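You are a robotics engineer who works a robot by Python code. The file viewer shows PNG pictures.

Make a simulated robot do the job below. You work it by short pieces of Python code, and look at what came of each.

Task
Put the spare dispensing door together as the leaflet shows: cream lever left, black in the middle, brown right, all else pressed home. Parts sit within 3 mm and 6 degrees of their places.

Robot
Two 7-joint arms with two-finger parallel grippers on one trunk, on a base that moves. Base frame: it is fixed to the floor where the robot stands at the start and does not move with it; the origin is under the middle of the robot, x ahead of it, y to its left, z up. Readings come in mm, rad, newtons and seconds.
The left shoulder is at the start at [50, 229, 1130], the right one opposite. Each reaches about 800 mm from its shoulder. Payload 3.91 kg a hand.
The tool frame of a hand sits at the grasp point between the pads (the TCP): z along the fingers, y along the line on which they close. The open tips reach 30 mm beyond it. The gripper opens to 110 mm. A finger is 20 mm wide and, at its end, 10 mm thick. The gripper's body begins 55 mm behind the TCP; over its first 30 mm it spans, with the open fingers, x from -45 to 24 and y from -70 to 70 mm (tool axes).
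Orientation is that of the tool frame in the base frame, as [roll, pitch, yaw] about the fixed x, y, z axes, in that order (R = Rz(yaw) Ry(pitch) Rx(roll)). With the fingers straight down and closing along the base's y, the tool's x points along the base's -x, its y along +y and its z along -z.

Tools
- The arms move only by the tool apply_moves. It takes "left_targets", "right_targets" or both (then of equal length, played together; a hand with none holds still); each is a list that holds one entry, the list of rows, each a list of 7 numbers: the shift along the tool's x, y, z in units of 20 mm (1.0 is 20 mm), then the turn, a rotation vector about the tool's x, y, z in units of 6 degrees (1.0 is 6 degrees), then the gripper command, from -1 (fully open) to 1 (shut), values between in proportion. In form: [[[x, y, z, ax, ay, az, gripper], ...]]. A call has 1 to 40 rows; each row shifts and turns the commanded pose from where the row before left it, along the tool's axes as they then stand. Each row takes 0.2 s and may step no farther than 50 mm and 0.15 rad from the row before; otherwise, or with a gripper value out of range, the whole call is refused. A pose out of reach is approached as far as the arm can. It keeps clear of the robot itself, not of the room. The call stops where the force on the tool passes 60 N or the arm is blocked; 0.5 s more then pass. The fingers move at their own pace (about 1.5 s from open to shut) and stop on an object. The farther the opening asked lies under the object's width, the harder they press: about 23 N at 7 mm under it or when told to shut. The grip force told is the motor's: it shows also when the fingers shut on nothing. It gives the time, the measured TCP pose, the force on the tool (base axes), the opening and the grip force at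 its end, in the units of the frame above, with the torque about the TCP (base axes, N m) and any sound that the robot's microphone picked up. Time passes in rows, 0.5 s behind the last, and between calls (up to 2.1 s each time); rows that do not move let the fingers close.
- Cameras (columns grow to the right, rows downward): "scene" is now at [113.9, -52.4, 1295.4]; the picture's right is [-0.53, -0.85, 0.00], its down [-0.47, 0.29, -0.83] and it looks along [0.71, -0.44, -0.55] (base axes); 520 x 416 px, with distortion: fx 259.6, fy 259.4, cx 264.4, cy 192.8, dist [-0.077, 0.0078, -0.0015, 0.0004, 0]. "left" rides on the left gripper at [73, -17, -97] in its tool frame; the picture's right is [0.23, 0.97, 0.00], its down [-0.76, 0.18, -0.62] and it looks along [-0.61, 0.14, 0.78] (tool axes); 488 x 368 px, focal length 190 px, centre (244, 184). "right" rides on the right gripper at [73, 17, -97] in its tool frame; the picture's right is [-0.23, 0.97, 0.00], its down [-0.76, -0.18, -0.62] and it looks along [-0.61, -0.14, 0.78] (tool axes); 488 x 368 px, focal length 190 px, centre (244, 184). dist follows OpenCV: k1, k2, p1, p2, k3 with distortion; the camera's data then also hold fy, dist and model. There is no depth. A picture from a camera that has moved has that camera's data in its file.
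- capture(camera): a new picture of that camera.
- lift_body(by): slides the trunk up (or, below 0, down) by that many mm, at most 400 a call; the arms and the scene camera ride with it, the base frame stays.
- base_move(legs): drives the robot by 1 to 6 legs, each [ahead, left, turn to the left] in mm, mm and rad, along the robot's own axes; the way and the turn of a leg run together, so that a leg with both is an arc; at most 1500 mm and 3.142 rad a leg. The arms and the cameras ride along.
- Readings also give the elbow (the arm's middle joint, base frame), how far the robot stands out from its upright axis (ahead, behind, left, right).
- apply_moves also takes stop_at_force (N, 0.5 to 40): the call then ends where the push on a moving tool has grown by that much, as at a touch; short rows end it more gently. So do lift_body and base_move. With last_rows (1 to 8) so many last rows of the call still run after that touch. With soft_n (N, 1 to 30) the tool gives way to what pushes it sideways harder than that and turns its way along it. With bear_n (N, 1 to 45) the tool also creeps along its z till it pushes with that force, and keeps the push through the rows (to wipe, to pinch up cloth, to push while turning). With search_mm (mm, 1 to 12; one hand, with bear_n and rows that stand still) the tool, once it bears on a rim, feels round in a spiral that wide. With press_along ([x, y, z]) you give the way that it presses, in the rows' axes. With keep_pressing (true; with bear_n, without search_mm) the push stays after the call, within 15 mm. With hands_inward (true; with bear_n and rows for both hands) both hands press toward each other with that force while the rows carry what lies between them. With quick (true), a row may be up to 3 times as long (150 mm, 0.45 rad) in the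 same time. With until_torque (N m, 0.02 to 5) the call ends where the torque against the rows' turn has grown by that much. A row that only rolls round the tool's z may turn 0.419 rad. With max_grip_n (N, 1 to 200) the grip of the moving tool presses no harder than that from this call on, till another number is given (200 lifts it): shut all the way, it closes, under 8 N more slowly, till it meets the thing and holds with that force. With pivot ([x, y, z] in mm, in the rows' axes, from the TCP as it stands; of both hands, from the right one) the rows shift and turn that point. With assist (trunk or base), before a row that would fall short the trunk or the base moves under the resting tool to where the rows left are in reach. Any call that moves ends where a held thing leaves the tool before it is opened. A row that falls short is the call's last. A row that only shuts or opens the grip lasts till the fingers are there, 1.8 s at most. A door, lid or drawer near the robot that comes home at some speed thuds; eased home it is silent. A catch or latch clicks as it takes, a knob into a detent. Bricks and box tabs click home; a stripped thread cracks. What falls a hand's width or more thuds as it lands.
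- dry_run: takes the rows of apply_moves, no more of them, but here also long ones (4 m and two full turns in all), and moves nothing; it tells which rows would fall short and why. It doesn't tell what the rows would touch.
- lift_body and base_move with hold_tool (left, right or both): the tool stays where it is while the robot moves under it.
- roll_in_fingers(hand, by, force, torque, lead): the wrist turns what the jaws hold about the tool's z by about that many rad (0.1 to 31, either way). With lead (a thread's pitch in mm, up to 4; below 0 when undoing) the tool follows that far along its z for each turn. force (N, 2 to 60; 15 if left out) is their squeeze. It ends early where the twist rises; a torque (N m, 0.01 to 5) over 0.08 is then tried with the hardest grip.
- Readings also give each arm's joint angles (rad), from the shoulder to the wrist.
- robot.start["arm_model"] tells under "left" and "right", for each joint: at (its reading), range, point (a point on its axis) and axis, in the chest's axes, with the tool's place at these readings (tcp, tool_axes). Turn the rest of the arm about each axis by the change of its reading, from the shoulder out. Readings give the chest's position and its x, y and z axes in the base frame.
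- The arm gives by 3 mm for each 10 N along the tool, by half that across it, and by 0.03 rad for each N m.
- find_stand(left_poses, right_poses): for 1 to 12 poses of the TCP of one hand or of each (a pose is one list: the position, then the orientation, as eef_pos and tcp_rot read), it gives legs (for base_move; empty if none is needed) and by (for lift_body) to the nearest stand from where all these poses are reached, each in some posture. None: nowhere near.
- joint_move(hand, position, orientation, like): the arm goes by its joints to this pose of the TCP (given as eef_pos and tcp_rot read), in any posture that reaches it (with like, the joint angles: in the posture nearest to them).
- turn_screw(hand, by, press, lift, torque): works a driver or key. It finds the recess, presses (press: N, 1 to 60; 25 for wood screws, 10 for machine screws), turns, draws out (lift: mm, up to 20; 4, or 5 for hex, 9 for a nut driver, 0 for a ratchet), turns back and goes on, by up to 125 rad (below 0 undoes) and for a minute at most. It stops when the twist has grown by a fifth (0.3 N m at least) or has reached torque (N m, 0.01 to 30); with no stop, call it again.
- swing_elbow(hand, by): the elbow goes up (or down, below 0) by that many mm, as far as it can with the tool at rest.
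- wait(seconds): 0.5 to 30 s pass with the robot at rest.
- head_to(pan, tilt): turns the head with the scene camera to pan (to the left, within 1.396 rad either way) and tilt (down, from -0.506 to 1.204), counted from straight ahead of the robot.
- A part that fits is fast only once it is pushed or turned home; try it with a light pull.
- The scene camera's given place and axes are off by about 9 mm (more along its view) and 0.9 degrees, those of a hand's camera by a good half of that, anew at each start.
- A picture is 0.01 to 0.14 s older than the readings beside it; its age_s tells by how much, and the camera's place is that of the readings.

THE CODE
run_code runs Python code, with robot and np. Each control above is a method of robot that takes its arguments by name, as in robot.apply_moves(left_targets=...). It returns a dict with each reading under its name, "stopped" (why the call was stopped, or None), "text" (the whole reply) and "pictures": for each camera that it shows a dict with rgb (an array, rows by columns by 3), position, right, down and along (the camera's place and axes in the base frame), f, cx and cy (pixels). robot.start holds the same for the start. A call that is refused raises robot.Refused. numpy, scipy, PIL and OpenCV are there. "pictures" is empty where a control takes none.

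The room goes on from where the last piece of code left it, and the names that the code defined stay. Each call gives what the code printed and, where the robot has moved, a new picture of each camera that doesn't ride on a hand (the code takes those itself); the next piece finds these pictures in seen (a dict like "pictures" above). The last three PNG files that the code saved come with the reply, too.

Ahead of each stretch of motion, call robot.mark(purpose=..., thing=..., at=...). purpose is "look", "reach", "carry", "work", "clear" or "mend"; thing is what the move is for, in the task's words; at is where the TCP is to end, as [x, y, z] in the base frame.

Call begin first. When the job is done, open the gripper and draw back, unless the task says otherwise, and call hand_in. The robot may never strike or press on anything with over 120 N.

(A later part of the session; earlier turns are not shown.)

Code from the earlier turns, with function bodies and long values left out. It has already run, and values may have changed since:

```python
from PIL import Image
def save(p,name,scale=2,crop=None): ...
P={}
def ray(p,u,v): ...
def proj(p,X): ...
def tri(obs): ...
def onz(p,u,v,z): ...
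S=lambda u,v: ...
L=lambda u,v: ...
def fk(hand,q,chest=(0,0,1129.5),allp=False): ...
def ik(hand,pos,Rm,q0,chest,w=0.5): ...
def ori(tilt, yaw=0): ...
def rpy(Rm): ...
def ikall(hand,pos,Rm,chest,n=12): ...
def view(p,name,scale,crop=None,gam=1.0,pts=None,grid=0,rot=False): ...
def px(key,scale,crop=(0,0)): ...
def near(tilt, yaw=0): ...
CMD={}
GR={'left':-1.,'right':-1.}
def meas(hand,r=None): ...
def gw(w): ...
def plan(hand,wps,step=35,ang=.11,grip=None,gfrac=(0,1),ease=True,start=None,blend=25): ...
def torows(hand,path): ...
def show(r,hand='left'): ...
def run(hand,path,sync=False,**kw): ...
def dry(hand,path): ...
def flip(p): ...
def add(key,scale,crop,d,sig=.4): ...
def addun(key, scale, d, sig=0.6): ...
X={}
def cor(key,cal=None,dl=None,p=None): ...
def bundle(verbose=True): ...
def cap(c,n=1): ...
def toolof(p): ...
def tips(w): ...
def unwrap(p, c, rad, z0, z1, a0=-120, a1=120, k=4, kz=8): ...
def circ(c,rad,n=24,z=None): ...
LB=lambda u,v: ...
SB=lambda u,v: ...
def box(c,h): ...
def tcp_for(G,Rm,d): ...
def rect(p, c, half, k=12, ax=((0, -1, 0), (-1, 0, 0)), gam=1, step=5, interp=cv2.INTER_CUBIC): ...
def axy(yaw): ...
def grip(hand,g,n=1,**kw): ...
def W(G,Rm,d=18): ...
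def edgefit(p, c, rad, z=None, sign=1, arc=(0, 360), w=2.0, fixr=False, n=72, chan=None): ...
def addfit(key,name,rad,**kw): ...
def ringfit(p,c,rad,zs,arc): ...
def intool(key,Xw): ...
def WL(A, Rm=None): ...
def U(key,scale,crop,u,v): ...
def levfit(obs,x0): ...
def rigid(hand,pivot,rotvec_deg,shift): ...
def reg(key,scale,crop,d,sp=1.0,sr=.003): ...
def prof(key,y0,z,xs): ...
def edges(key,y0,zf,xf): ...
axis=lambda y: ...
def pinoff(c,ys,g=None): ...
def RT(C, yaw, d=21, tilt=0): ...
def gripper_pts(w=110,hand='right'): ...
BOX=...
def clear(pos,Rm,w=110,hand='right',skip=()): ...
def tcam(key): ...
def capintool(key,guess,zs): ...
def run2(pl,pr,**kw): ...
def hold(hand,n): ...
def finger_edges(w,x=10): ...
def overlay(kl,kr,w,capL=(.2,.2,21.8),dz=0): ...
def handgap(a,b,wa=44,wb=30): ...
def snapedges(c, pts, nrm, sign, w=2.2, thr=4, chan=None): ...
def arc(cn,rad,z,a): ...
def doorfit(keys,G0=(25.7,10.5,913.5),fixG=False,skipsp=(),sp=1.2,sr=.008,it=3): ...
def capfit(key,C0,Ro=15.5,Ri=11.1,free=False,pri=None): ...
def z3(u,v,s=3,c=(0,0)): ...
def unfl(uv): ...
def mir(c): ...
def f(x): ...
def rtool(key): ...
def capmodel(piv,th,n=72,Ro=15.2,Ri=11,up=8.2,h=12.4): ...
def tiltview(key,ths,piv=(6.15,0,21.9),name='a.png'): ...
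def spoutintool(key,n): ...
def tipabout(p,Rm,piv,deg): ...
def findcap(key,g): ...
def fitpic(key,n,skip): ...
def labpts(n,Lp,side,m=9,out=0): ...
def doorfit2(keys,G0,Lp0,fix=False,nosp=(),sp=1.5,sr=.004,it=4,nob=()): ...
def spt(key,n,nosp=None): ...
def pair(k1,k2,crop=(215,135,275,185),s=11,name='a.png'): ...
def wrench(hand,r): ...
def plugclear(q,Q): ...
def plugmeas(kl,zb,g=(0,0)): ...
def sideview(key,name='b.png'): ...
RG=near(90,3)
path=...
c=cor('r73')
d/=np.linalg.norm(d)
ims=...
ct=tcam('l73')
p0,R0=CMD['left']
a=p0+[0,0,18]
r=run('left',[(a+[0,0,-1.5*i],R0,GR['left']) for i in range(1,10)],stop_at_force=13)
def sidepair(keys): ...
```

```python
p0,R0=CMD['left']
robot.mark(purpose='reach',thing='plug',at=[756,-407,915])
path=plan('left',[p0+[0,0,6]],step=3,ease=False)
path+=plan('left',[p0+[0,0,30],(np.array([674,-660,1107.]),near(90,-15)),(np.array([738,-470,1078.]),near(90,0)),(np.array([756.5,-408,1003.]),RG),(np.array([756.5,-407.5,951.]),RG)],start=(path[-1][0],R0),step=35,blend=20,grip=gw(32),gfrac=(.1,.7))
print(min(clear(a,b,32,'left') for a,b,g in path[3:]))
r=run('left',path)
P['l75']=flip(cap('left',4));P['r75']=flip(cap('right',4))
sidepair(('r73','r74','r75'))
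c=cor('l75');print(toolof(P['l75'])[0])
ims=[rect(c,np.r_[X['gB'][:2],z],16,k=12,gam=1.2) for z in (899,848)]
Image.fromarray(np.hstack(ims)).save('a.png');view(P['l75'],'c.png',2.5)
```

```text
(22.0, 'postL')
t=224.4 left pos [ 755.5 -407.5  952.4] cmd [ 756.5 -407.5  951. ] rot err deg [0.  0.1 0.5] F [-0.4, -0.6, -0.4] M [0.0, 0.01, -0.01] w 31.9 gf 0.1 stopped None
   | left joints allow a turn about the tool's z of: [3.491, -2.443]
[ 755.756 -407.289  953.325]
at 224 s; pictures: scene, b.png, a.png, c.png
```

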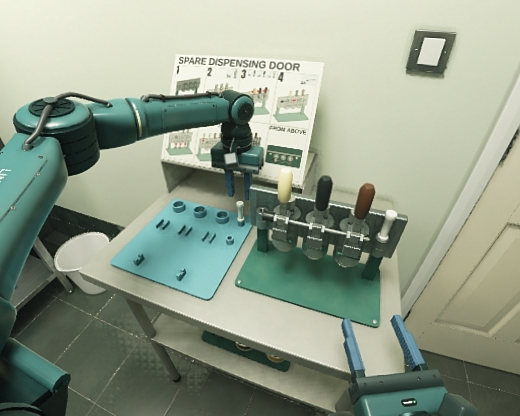

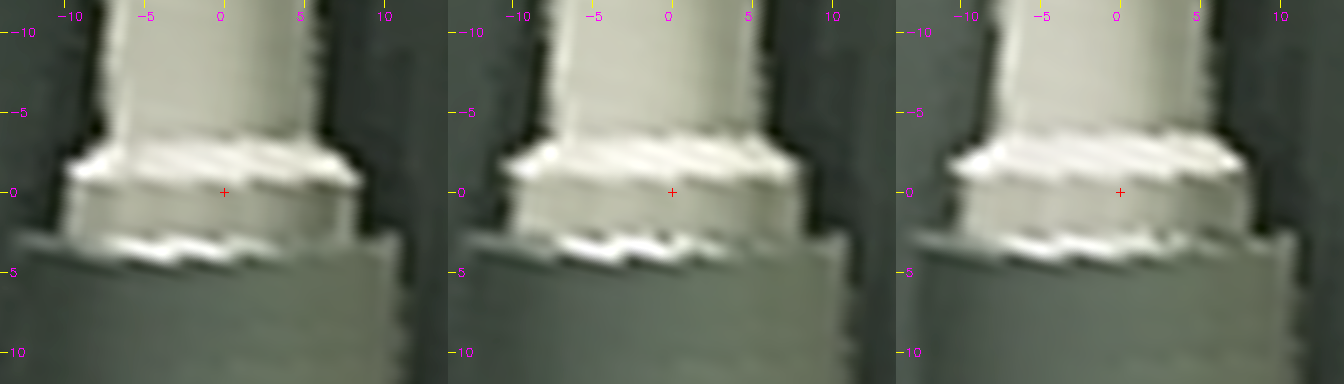

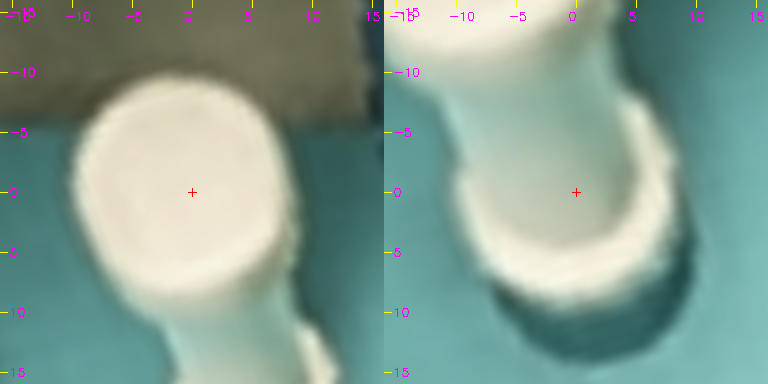

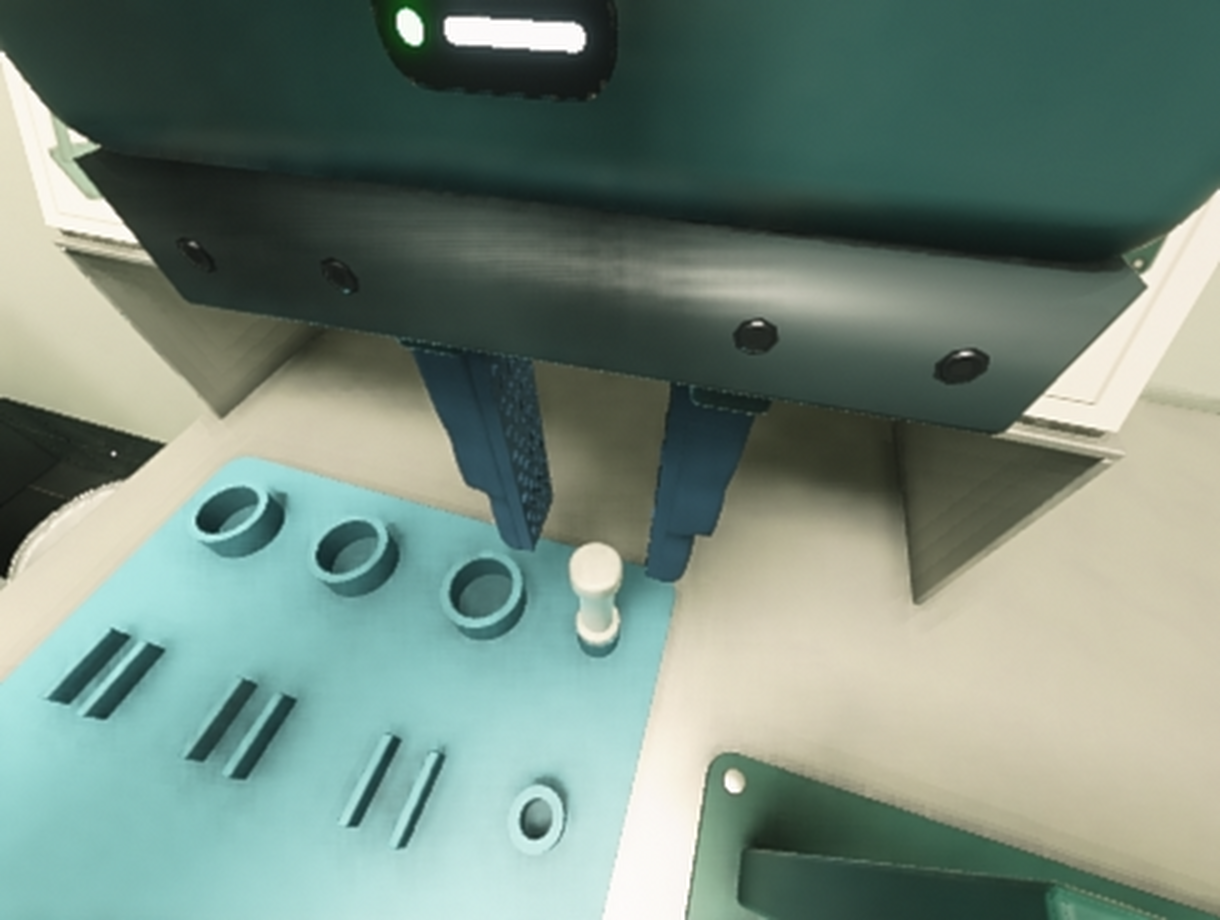

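```python
p0,R0=CMD['left'];q=p0+[.7,1.3,-37.2]
robot.mark(purpose='reach',thing='plug',at=[float(v) for v in q.round()])
r=run('left',plan('left',[p0+[.7,1.3,-12],q],step=12,blend=0,grip=gw(28)))
P['l76']=flip(cap('left',4))
ct=tcam('l76');col=edgefit(ct,[0,0,67.3],9,sign=-1,w=2,arc=(75,285),fixr=True,chan=P['l76']['rgb'][...,0].astype(np.float32));print(col)
off=R0@np.array([0,col[0][1]-.15,0]) if abs(col[0][1])>.6 else np.zeros(3)
r=run('left',[(q+off,R0,gw(24)),(q+off,R0,1)])
P['l77']=flip(cap('left',4))
ct=tcam('l77');view(ct,'a.png',9,(190,170,300,280),pts=proj(ct,np.r_[circ((0,0,16),9),circ((0,0,67),9)]),gam=.9)
q=CMD['left'][0];RL12=near(90,12)
path=plan('left',[q+[0,0,22]],step=9)
path+=plan('left',[(np.array([745,-412,1060.]),RG),(np.array([700,-440,1128.]),near(90,8)),(np.array([656,-501,1128.]),RL12),(np.array([656.3,-501.5,1076.]),RL12)],start=(path[-1][0],R0),step=30,blend=18)
BOX.pop('gB',None)
def plugclear(q,Q):
    W=q+np.array([(r_*np.cos(a),r_*np.sin(a),z) for a in np.linspace(0,6.28,8) for z,r_ in ((20,9),(45,6),(70,9),(88,5))])@Q.T
    return min((round(float(np.linalg.norm(np.maximum(np.maximum(np.array(a)-W,W-np.array(b)),0),axis=1).min()),1),n) for n,(a,b) in BOX.items() if n not in('table',))
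print([clear(a,b,18,'left') for a,b,g in path]);print([plugclear(a,b) for a,b,g in path]);print(clear(np.array([656.3,-501.5,1049.]),RL12,30,'left'))
dry('left',path)
```

```text
t=226.1 left pos [ 756.7 -406.6  915.1] cmd [ 757.2 -406.2  913.8] rot err deg [0.  0.1 0.3] F [0.6, -0.3, 0.5] M [0.01, -0.04, -0.01] w 27.6 gf 0.1 stopped None
   | left joints allow a turn about the tool's z of: [3.491, -2.443]
(array([ 1.466, -0.08 , 67.3  ]), 9, np.float64(0.2569542557764155))
t=226.9 left pos [ 756.7 -406.6  915.2] cmd [ 757.2 -406.2  913.8] rot err deg [0.1 0.1 0.3] F [-0.1, -0.1, 0.6] M [-0.01, 0.01, -0.01] w 16.5 gf 23.3 stopped None
   | left joints allow a turn about the tool's z of: [3.491, -2.443]
[(18.2, 'leaf0'), (18.2, 'leaf0'), (19.1, 'leaf0'), (21.1, 'leaf0'), (21.9, 'postL'), (20.9, 'postL'), (30.3, 'postL'), (43.4, 'postL'), (43.1, 'postL'), (48.7, 'postL'), (51.3, 'back'), (58.2, 'back'), (74.4, 'back'), (82.8, 'back'), (58.0, 'levers'), (35.5, 'levers'), (27.9, 'levers'), (26.3, 'pist'), (19.7, 'pist')]
[(51.9, 'plate'), (52.7, 'plate'), (54.4, 'plate'), (56.1, 'plate'), (57.0, 'plate'), (57.7, 'leaf'), (59.9, 'leaf'), (62.0, 'postL'), (59.5, 'postL'), (56.4, 'postL'), (47.0, 'postL'), (39.7, 'postL'), (32.9, 'back'), (27.6, 'back'), (25.0, 'back'), (22.7, 'back'), (11.0, 'back'), (7.0, 'back'), (7.0, 'back')]
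(4.1, 'back')
19 rows: every row is in reach
at 227 s; pictures: scene, a.png
```

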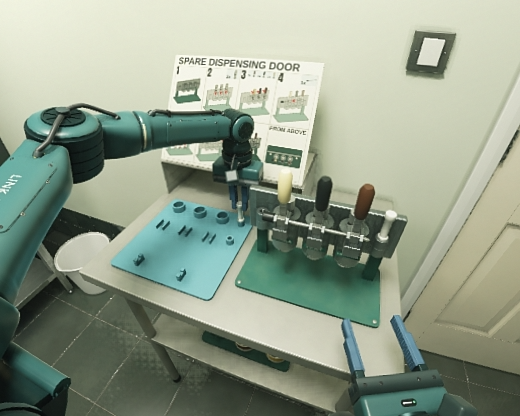

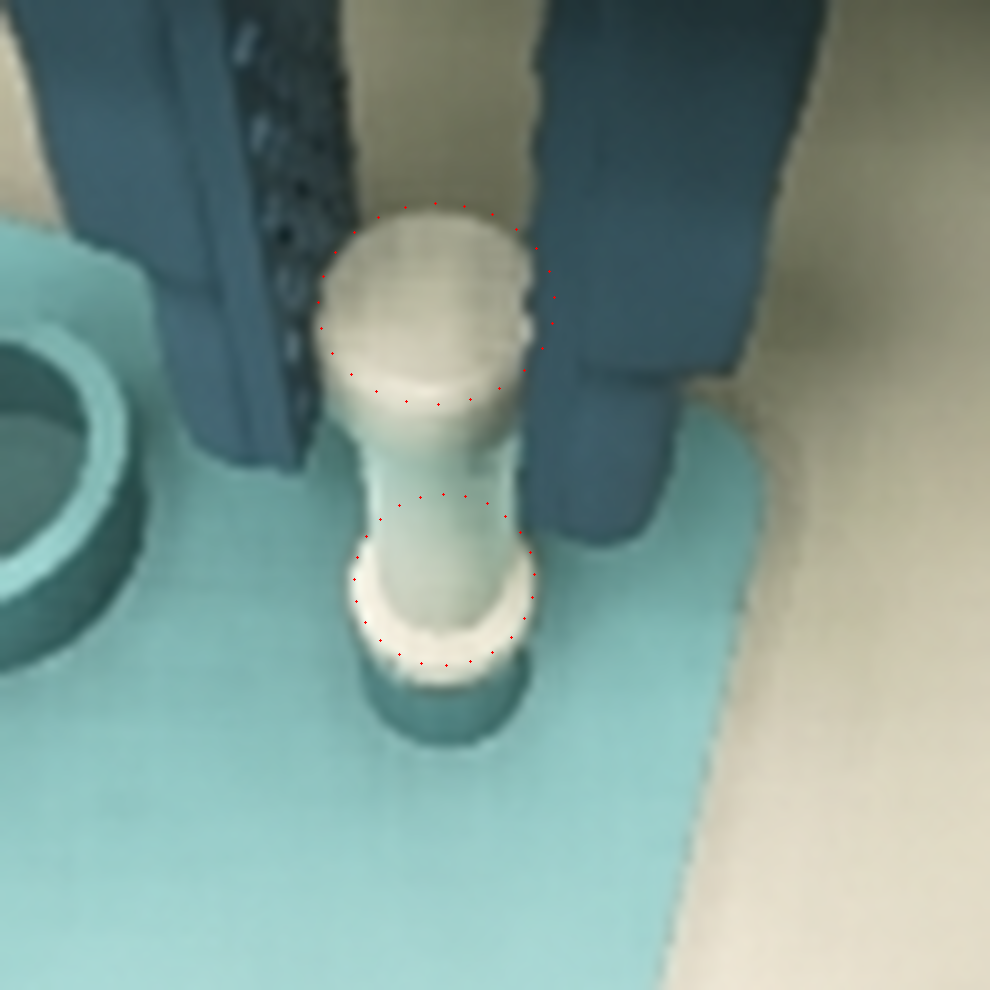

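```python
robot.mark(purpose='carry',thing='plug',at=[656,-501,1076])
r=run('left',path)
P['l78']=flip(cap('left',4));P['r78']=flip(cap('right',4))
ct=tcam('l78');print(toolof(P['l78'])[0]);t=intool('l78',X['hL'])[0];print(t)
zb=r['left_eef_pos'][2]-978.7
plugmeas('l78',zb,(t[0],t[1]));print('zb',zb)
view(ct,'b.png',9,(190,170,300,280),pts=proj(ct,np.r_[circ((0,0,16),9),circ((0,0,67),9)]),gam=.9);view(P['l78'],'c.png',2.5)
```

```text
t=231.1 left pos [ 654.7 -501.3 1078.2] cmd [ 656.3 -501.5 1076. ] rot err deg [0.3 0.  0. ] F [-1.0, 1.0, 0.3] M [-0.02, -0.01, -0.01] w 16.5 gf 22.1 stopped None
   | left joints allow a turn about the tool's z of: [4.189, -2.094]
[ 654.873 -502.519 1078.693]
[ -1.998   0.221 100.252]
collar (array([ 0.582,  0.129, 67.   ]), np.float64(9.118077667141373), np.float64(0.18579476718225607))
collar (array([ 0.745,  0.132, 67.   ]), 9, np.float64(0.19613991885048393))
boss (array([-0.642,  0.121, 99.5  ]), np.float64(11.439413223923179), np.float64(0.266896575507483))
hole (array([-1.294,  0.22 , 99.5  ]), np.float64(5.475281507013752), np.float64(0.18829525190450788))
zb 99.5
at 231 s; pictures: scene, a.png, b.png, c.png
```

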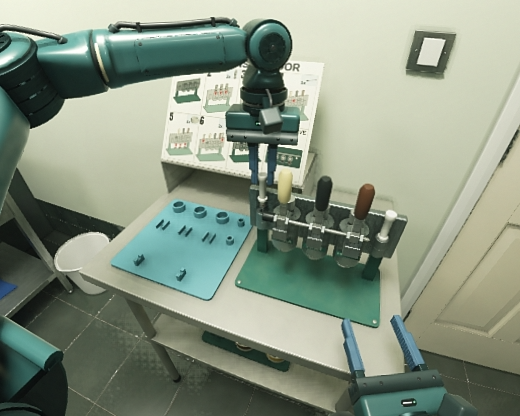

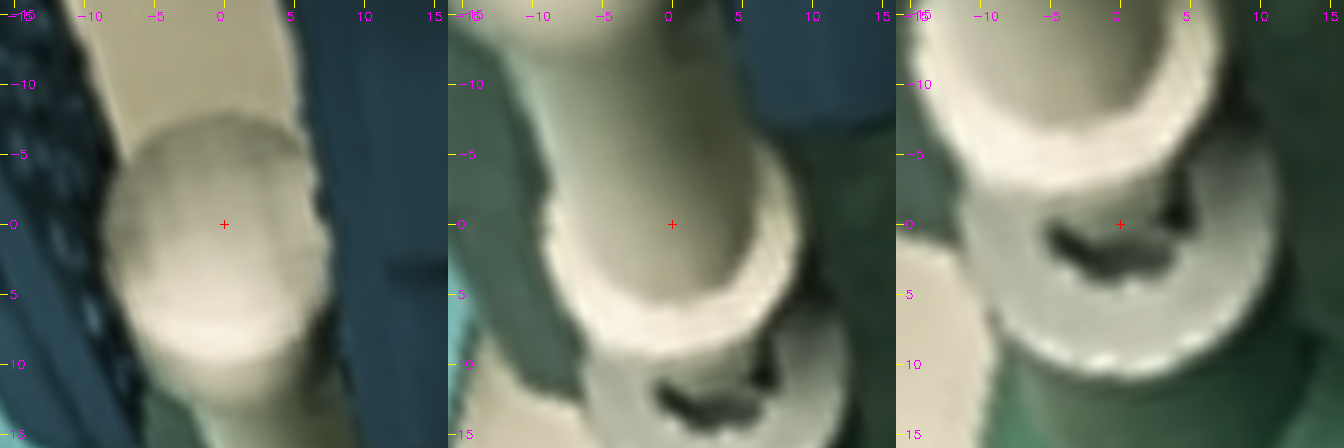

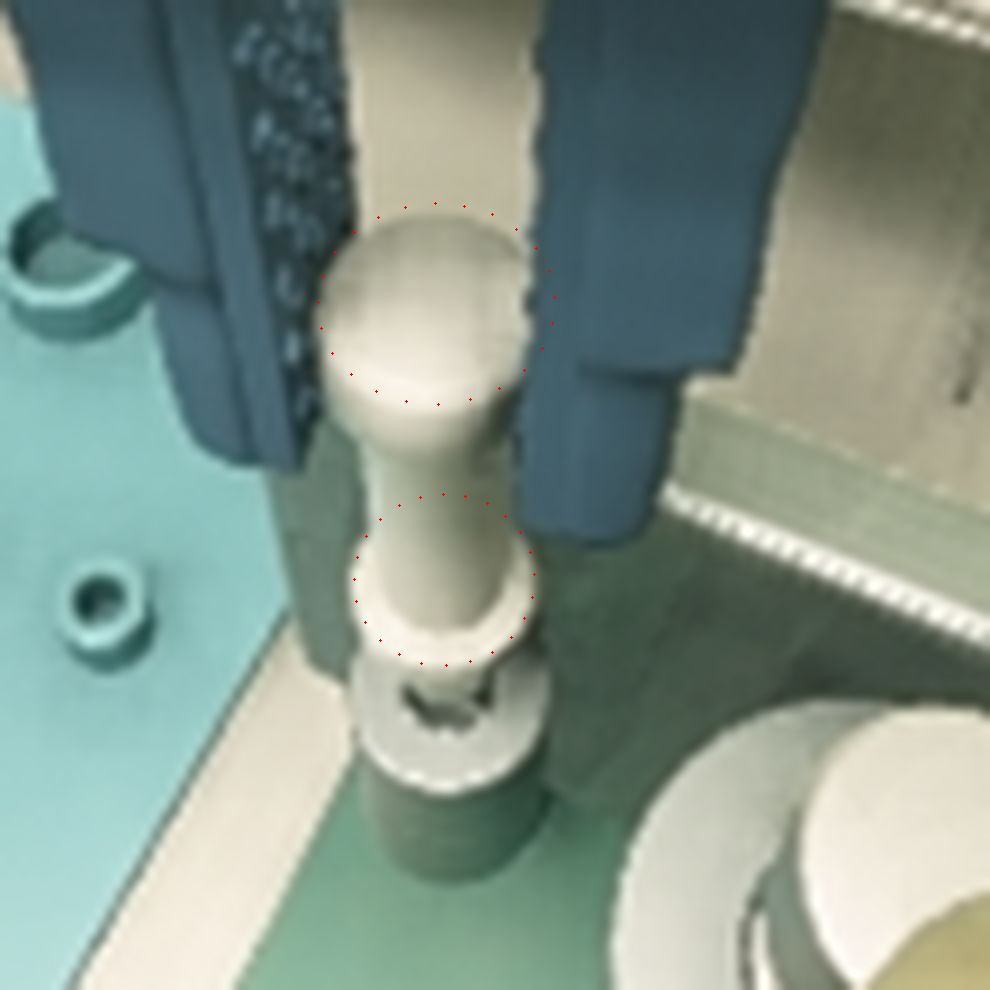

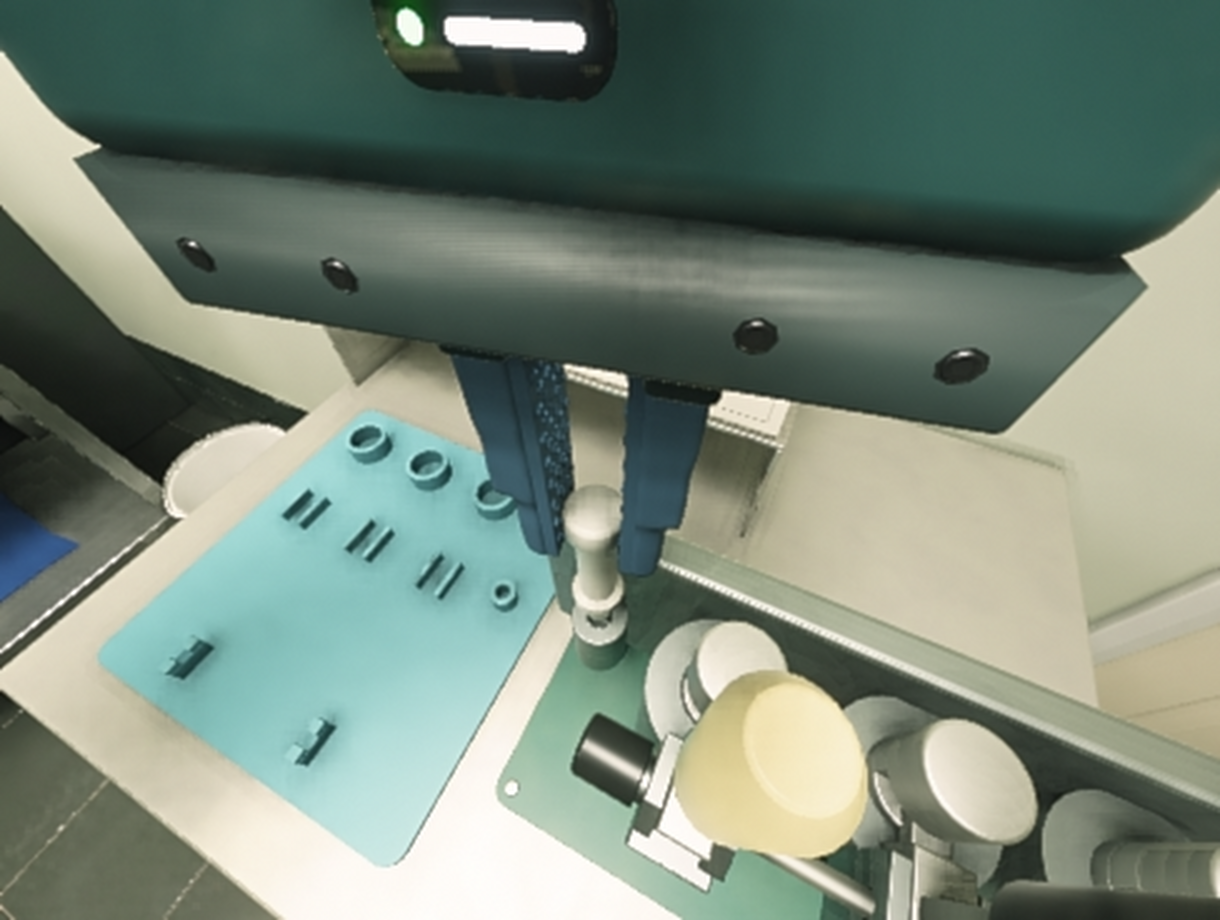

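```python
p0,R0=CMD['left']
sh=R0@np.array([-1.5,0,0]);a=p0+sh+[0,0,-9]
path=[(p0+sh+[0,0,-4.5],R0,1),(a,R0,1)]+[(a+[0,0,-1.7*i],R0,1) for i in range(1,9)]
robot.mark(purpose='work',thing='plug',at=[656,-501,1050])
r=run('left',path,stop_at_force=4.5)
P['l79']=flip(cap('left',4))
ct=tcam('l79');view(ct,'a.png',9,(190,170,300,280),pts=proj(ct,np.r_[circ((0,0,16),9),circ((0,0,67),9)]),gam=.9)
if r['stopped'] is None:
    p0,R0=CMD['left']
    r=run('left',[(p0+[0,0,-1.5*i],R0,1) for i in range(1,12)],stop_at_force=12.5)
    P['l80']=flip(cap('left',4))
    ct=tcam('l80');view(ct,'b.png',9,(190,170,300,280),pts=proj(ct,np.r_[circ((0,0,16),9),circ((0,0,67),9)]),gam=.9)
```

```text
t=233.4 left pos [ 655.3 -501.5 1055.8] cmd [ 657.8 -501.2 1053.4] rot err deg [0.3 0.  0. ] F [-0.3, 0.3, -0.5] M [0.01, 0.03, -0.01] w 16.5 gf 23.0 stopped None
   | left joints allow a turn about the tool's z of: [4.189, -1.92]
t=235.9 left pos [ 656.8 -501.7 1049.5] cmd [ 657.8 -501.2 1036.9] rot err deg [-0.1 -0.4  0. ] F [-1.3, -0.3, 2.1] M [0.04, 0.07, 0.01] w 16.5 gf 23.0 stopped stopped in row 10 (left hand): the force on the tool changed by as much as was asked; the commanded pose now lies on the row's line, as far along as the tool got
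   | left joints allow a turn about the tool's z of: [4.189, -1.92]
   | stopped in row 10 (left hand): the force on the tool changed by as much as was asked; the commanded pose now lies on the row's line, as far along as the tool got
at 236 s; pictures: scene, a.png, b.png
```

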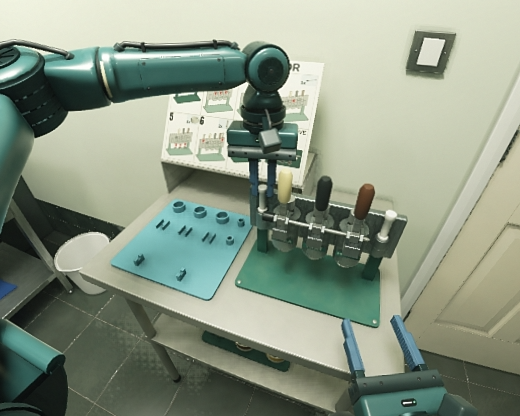

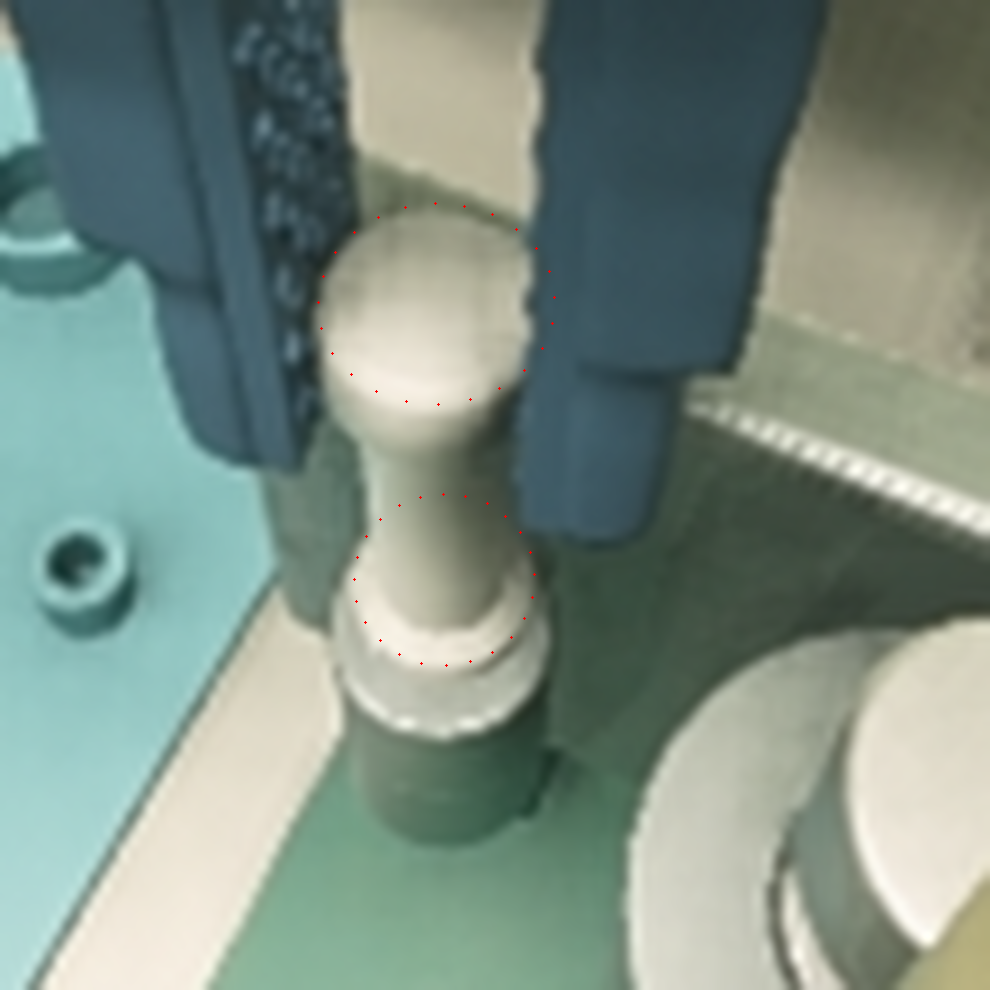

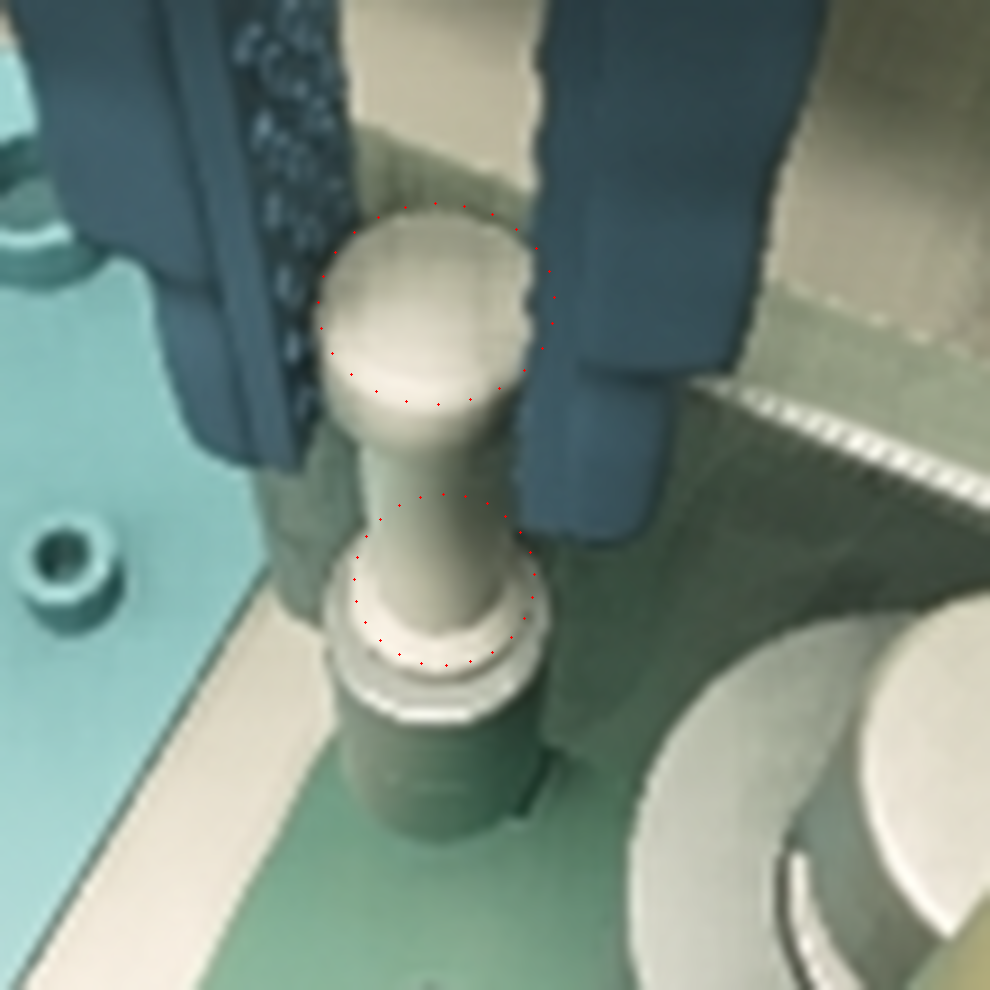

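```python
p0,R0=CMD['left']
robot.mark(purpose='work',thing='plug',at=[656,-501,1064])
a=p0+[-.5,0,19]
r=run('left',[(p0+[0,0,.7],R0,gw(26)),(p0+[0,0,.7],R0,gw(26)),(p0+[0,0,10],R0,gw(26)),(a,R0,gw(26)),(a,R0,gw(0))])
r=run('left',[(a+[0,0,-1.5*i],R0,GR['left']) for i in range(1,12)],stop_at_force=16)
P['l81']=flip(cap('left',4));view(tcam('l81'),'a.png',9,(190,170,300,280),gam=.9)
```

```text
t=238.0 left pos [ 656.4 -501.4 1066.9] cmd [ 656.3 -501.7 1068.5] rot err deg [0.3 0.6 0.1] F [-0.4, -1.0, -0.3] M [-0.04, 0.01, 0.02] w 0.0 gf 18.1 stopped None
   | left joints allow a turn about the tool's z of: [4.189, -1.92]
t=240.2 left pos [ 656.5 -502.  1065.5] cmd [ 656.3 -501.7 1052. ] rot err deg [0.2 0.3 0. ] F [0.0, 0.3, 2.7] M [0.03, 0.03, 0.03] w 0.0 gf 18.2 stopped stopped in row 9 (left hand): the force on the tool changed by as much as was asked; the commanded pose now lies on the row's line, as far along as the tool got
   | left joints allow a turn about the tool's z of: [4.189, -1.92]
   | heard: snap
   | stopped in row 9 (left hand): the force on the tool changed by as much as was asked; the commanded pose now lies on the row's line, as far along as the tool got
at 240 s; pictures: scene, a.png
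```

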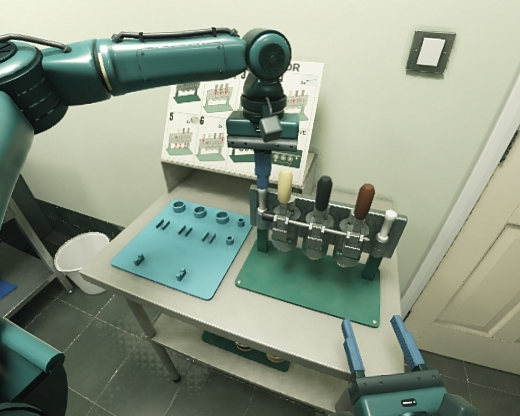

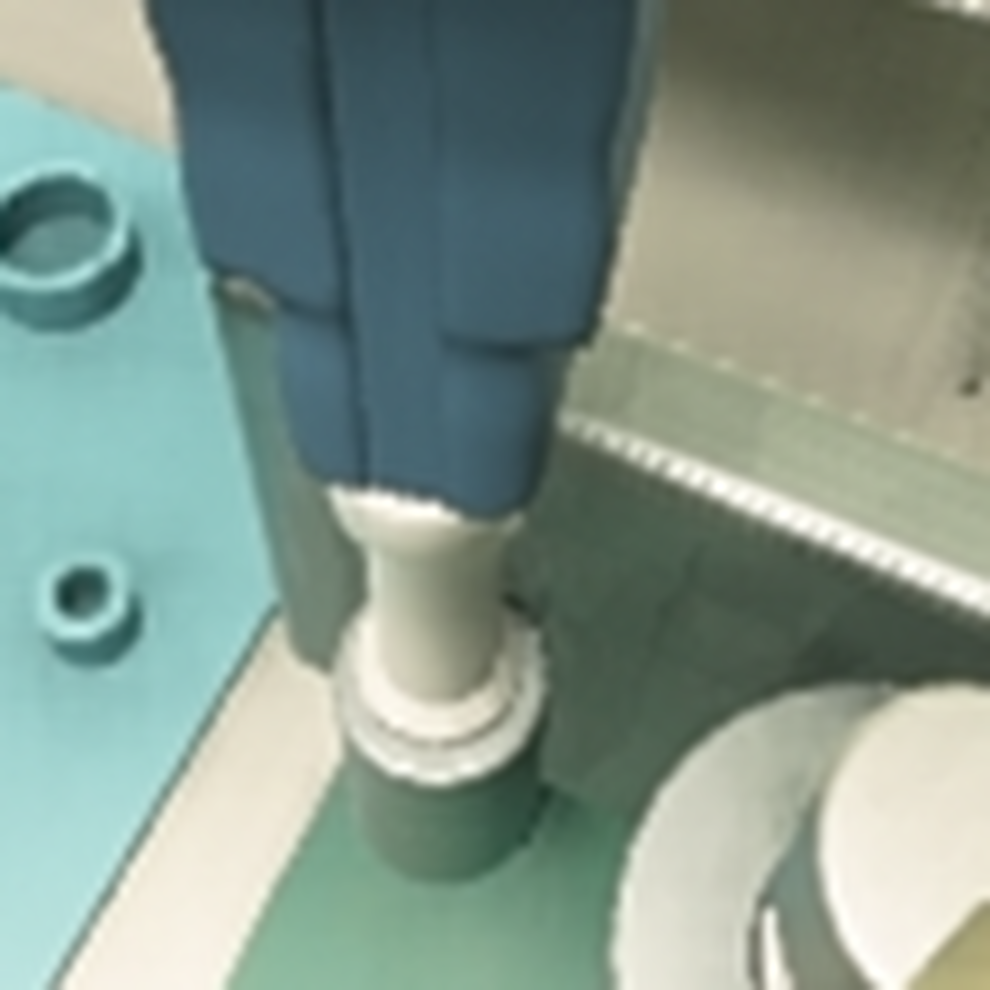

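```python
import linecache,re
ks=sorted([k for k in linecache.cache if str(k).startswith('code')],key=lambda s:int(re.sub(r'\D','',s) or 0));print(ks)
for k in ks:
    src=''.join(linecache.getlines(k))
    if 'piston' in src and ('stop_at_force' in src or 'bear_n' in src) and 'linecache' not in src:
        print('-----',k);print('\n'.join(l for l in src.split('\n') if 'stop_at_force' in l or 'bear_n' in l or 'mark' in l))
```

```text
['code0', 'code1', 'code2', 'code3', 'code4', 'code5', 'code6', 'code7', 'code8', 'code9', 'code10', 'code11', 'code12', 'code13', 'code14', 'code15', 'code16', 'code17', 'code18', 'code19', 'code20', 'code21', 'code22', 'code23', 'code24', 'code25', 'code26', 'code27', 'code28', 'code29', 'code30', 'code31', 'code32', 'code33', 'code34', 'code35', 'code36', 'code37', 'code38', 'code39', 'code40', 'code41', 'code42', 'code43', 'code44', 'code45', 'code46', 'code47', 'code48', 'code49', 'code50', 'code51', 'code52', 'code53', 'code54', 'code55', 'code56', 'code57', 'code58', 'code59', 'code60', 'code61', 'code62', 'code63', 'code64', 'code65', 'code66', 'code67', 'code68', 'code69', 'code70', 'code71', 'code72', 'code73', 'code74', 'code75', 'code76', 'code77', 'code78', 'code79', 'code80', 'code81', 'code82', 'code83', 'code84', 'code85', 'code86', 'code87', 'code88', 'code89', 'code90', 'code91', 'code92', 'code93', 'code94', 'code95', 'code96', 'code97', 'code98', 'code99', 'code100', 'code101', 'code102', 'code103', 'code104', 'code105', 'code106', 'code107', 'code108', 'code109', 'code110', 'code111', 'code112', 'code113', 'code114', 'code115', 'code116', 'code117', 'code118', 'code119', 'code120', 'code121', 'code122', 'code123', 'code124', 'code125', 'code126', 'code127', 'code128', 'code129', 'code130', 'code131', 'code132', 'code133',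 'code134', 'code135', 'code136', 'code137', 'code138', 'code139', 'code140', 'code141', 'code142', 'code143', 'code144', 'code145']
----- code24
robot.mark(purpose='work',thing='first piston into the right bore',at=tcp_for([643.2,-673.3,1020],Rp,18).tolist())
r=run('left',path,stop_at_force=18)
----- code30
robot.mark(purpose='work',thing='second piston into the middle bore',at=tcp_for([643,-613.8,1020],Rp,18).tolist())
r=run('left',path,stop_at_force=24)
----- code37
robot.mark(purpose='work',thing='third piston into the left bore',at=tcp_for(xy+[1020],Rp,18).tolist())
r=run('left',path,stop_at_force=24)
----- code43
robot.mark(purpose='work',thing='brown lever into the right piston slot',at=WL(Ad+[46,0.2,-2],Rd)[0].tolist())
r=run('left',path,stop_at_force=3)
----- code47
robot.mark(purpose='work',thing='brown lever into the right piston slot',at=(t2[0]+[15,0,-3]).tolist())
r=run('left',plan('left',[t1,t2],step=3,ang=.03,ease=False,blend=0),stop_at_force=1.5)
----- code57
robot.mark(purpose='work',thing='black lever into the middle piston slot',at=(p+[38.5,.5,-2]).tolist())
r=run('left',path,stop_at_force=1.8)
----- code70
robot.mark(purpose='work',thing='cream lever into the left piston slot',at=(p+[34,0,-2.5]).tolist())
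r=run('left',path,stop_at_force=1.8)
at 240 s; pictures: none, as the robot has not moved
```

```python
n_=np.array([.58,0,1.]);n_/=np.linalg.norm(n_)
sc=[]
for k,p in P.items():
    try:
        c=cor(k) if k[0] in 'lrs' else None
        ctr=np.array([824,-336,943.])+n_*140
        uv=proj(c,[ctr,ctr+[0,10,0]]);z=(ctr-c['position'])@c['along']
        if z>0 and 0<uv[0,0]<p['rgb'].shape[1] and 0<uv[0,1]<p['rgb'].shape[0]: sc.append((round(float(np.linalg.norm(uv[1]-uv[0])),1),k,uv[0].round()))
    except Exception as e: pass
print(sorted(sc,key=lambda s:-s[0])[:20])
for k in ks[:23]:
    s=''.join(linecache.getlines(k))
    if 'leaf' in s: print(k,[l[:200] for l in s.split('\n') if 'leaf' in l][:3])
```

```text
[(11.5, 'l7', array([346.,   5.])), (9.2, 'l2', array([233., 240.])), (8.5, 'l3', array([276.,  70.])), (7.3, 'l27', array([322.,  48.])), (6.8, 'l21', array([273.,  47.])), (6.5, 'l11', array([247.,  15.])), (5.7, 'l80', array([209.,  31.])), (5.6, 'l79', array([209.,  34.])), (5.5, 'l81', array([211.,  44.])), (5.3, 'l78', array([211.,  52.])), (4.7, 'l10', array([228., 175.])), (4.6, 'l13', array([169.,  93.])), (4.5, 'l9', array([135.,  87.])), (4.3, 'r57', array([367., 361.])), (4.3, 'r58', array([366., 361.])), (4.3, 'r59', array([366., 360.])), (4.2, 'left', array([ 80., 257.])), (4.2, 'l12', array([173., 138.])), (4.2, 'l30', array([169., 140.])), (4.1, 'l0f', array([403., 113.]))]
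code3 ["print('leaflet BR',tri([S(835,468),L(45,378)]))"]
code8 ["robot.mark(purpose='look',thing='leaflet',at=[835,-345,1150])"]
at 240 s; pictures: none, as the robot has not moved
```

```python
c=cor('l2');ctr=np.array([824,-336,943.])+n_*140
im=rect(c,ctr,(215,150),k=3,ax=((0,-1,0),tuple(-n_)),gam=1.3,step=50);Image.fromarray(im).save('a.png')
view(P['l2'],'b.png',3,gam=1.3)
```

```text
at 240 s; pictures: a.png, b.png
```

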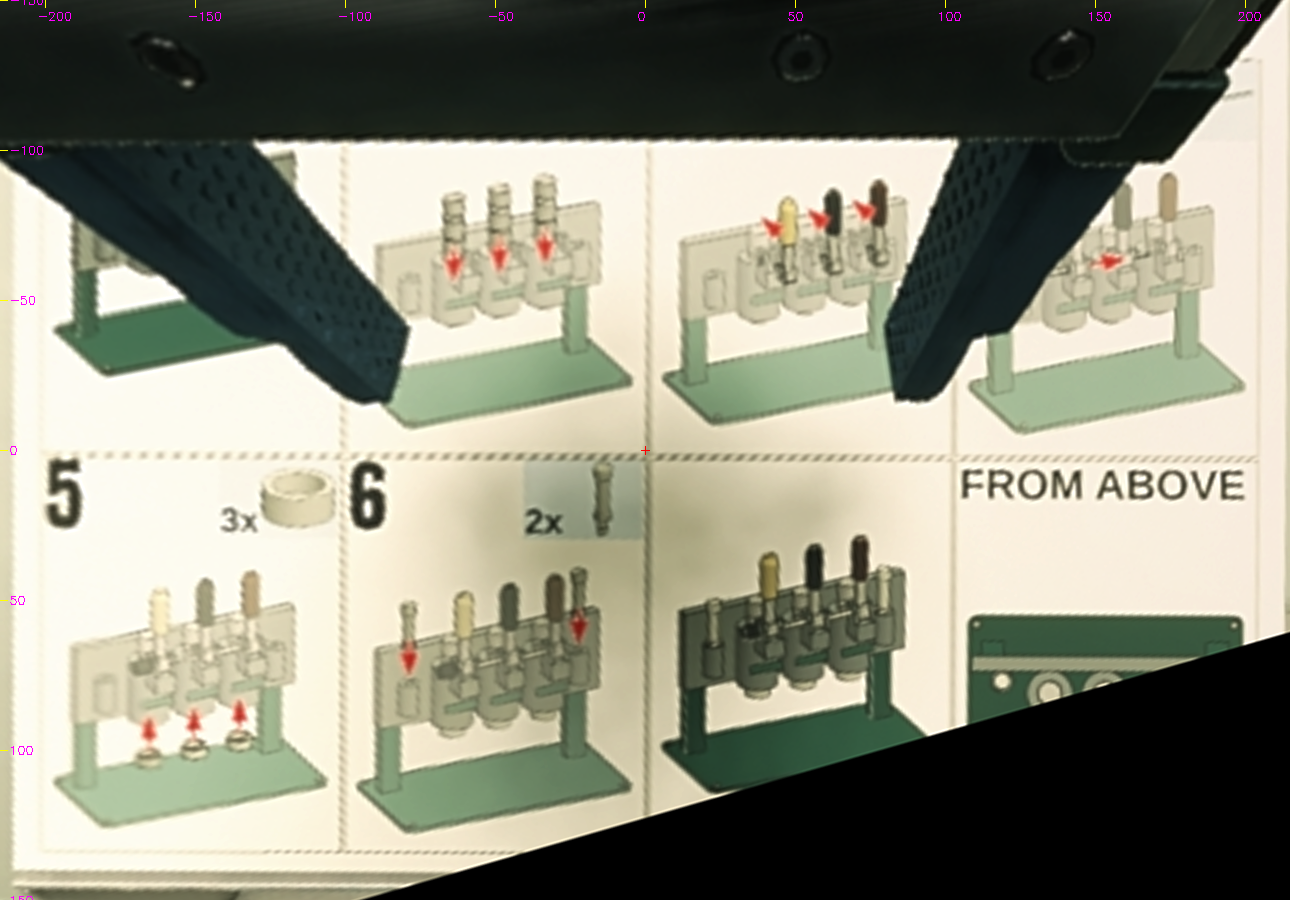

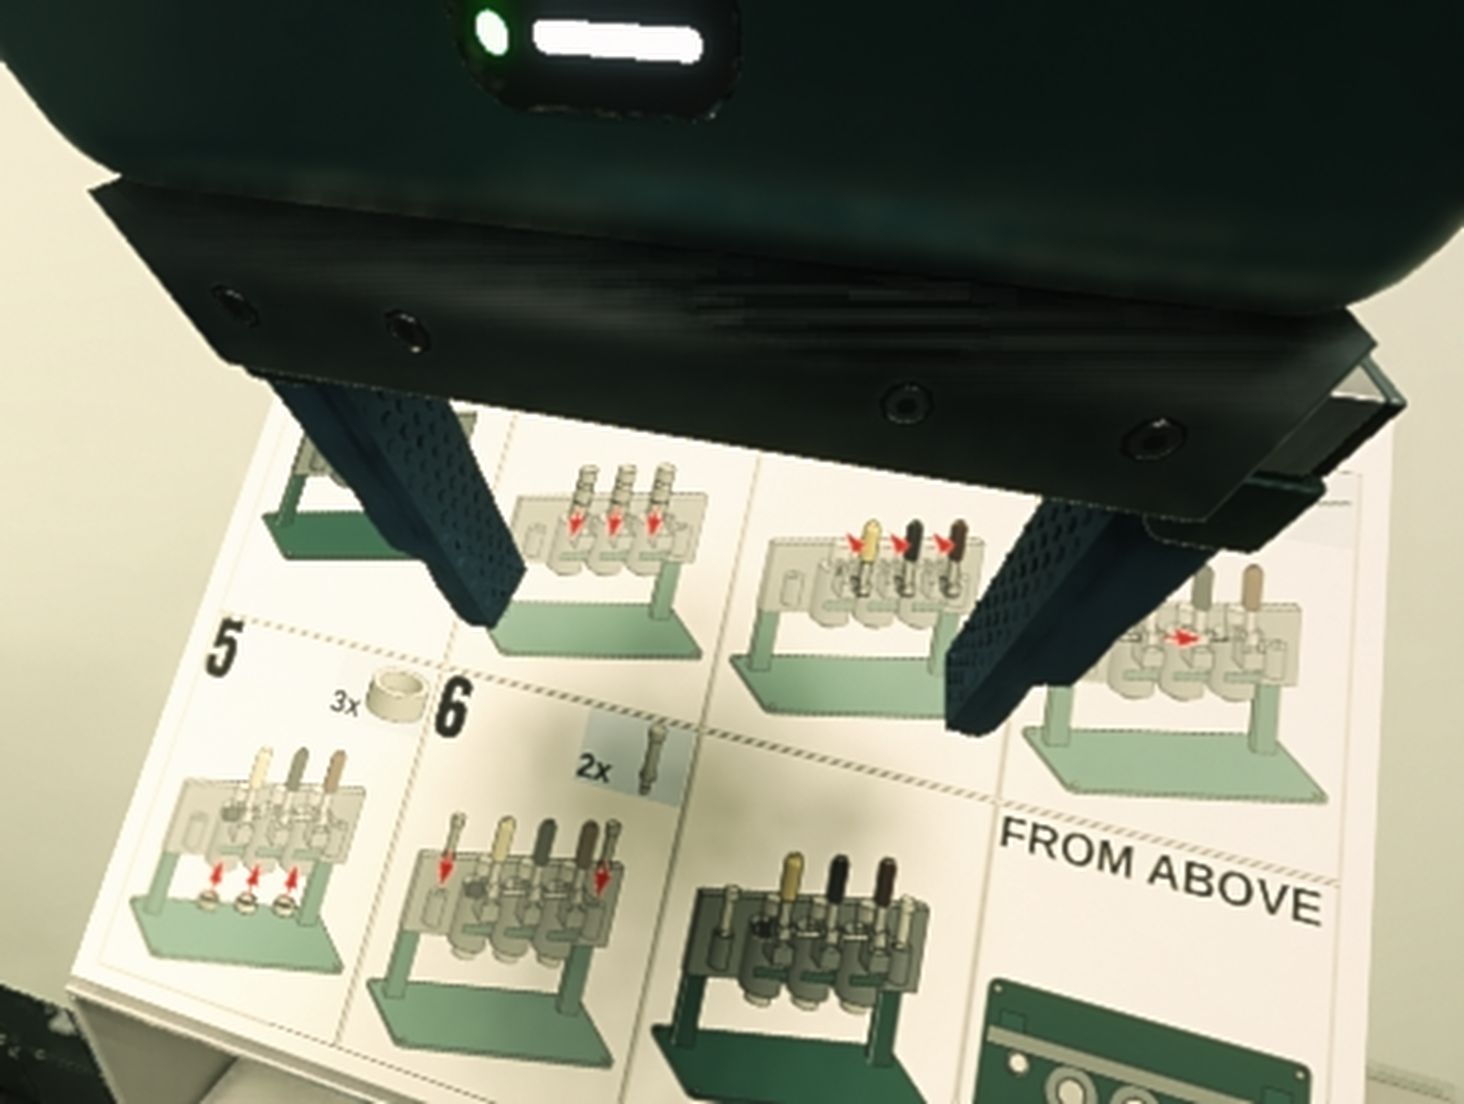

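```python
p0,R0=CMD['left'];R0y=near(90,0)
robot.mark(purpose='work',thing='piston',at=[646,-553,1061])
path=plan('left',[p0+[0,0,6]],step=3,ease=False)
path+=plan('left',[(np.array([652,-520,1077.]),near(90,6)),(np.array([646.5,-553,1075.]),R0y),(np.array([646.5,-553,1066.]),R0y)],start=(path[-1][0],R0),step=18,blend=8)
print([clear(a,b,0,'left') for a,b,g in path])
r=run('left',path)
P['l82']=flip(cap('left',4))
p0,R0=CMD['left']
r=run('left',[(p0+[0,0,-2.*i],R0,GR['left']) for i in range(1,14)],stop_at_force=30)
P['l83']=flip(cap('left',4))
Image.fromarray(np.hstack([view(P[k],None,4,(150,150,330,368),gam=.9) for k in ('l82','l83')])).save('a.png')
```

```text
[(23.1, 'pist'), (24.1, 'pist'), (20.3, 'pist'), (15.4, 'pist'), (14.2, 'pist'), (11.5, 'levers'), (8.4, 'pist'), (4.0, 'pist')]
t=242.1 left pos [ 645.6 -553.6 1066.8] cmd [ 646.5 -553.  1066. ] rot err deg [0.3 0.3 0.4] F [0.6, -0.5, -0.2] M [0.03, 0.02, 0.0] w 0.0 gf 18.3 stopped None
   | left joints allow a turn about the tool's z of: [4.014, -2.269]
t=244.8 left pos [ 648.5 -552.7 1063.9] cmd [ 646.5 -553.  1040. ] rot err deg [ 0.1  0.2 -0.2] F [0.7, -0.9, 3.9] M [0.0, -0.08, 0.0] w 0.0 gf 18.1 stopped stopped in row 11 (left hand): the force on the tool changed by as much as was asked; the commanded pose now lies on the row's line, as far along as the tool got
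   | left joints allow a turn about the tool's z of: [4.014, -2.269]
   | stopped in row 11 (left hand): the force on the tool changed by as much as was asked; the commanded pose now lies on the row's line, as far along as the tool got
at 245 s; pictures: scene, a.png
```

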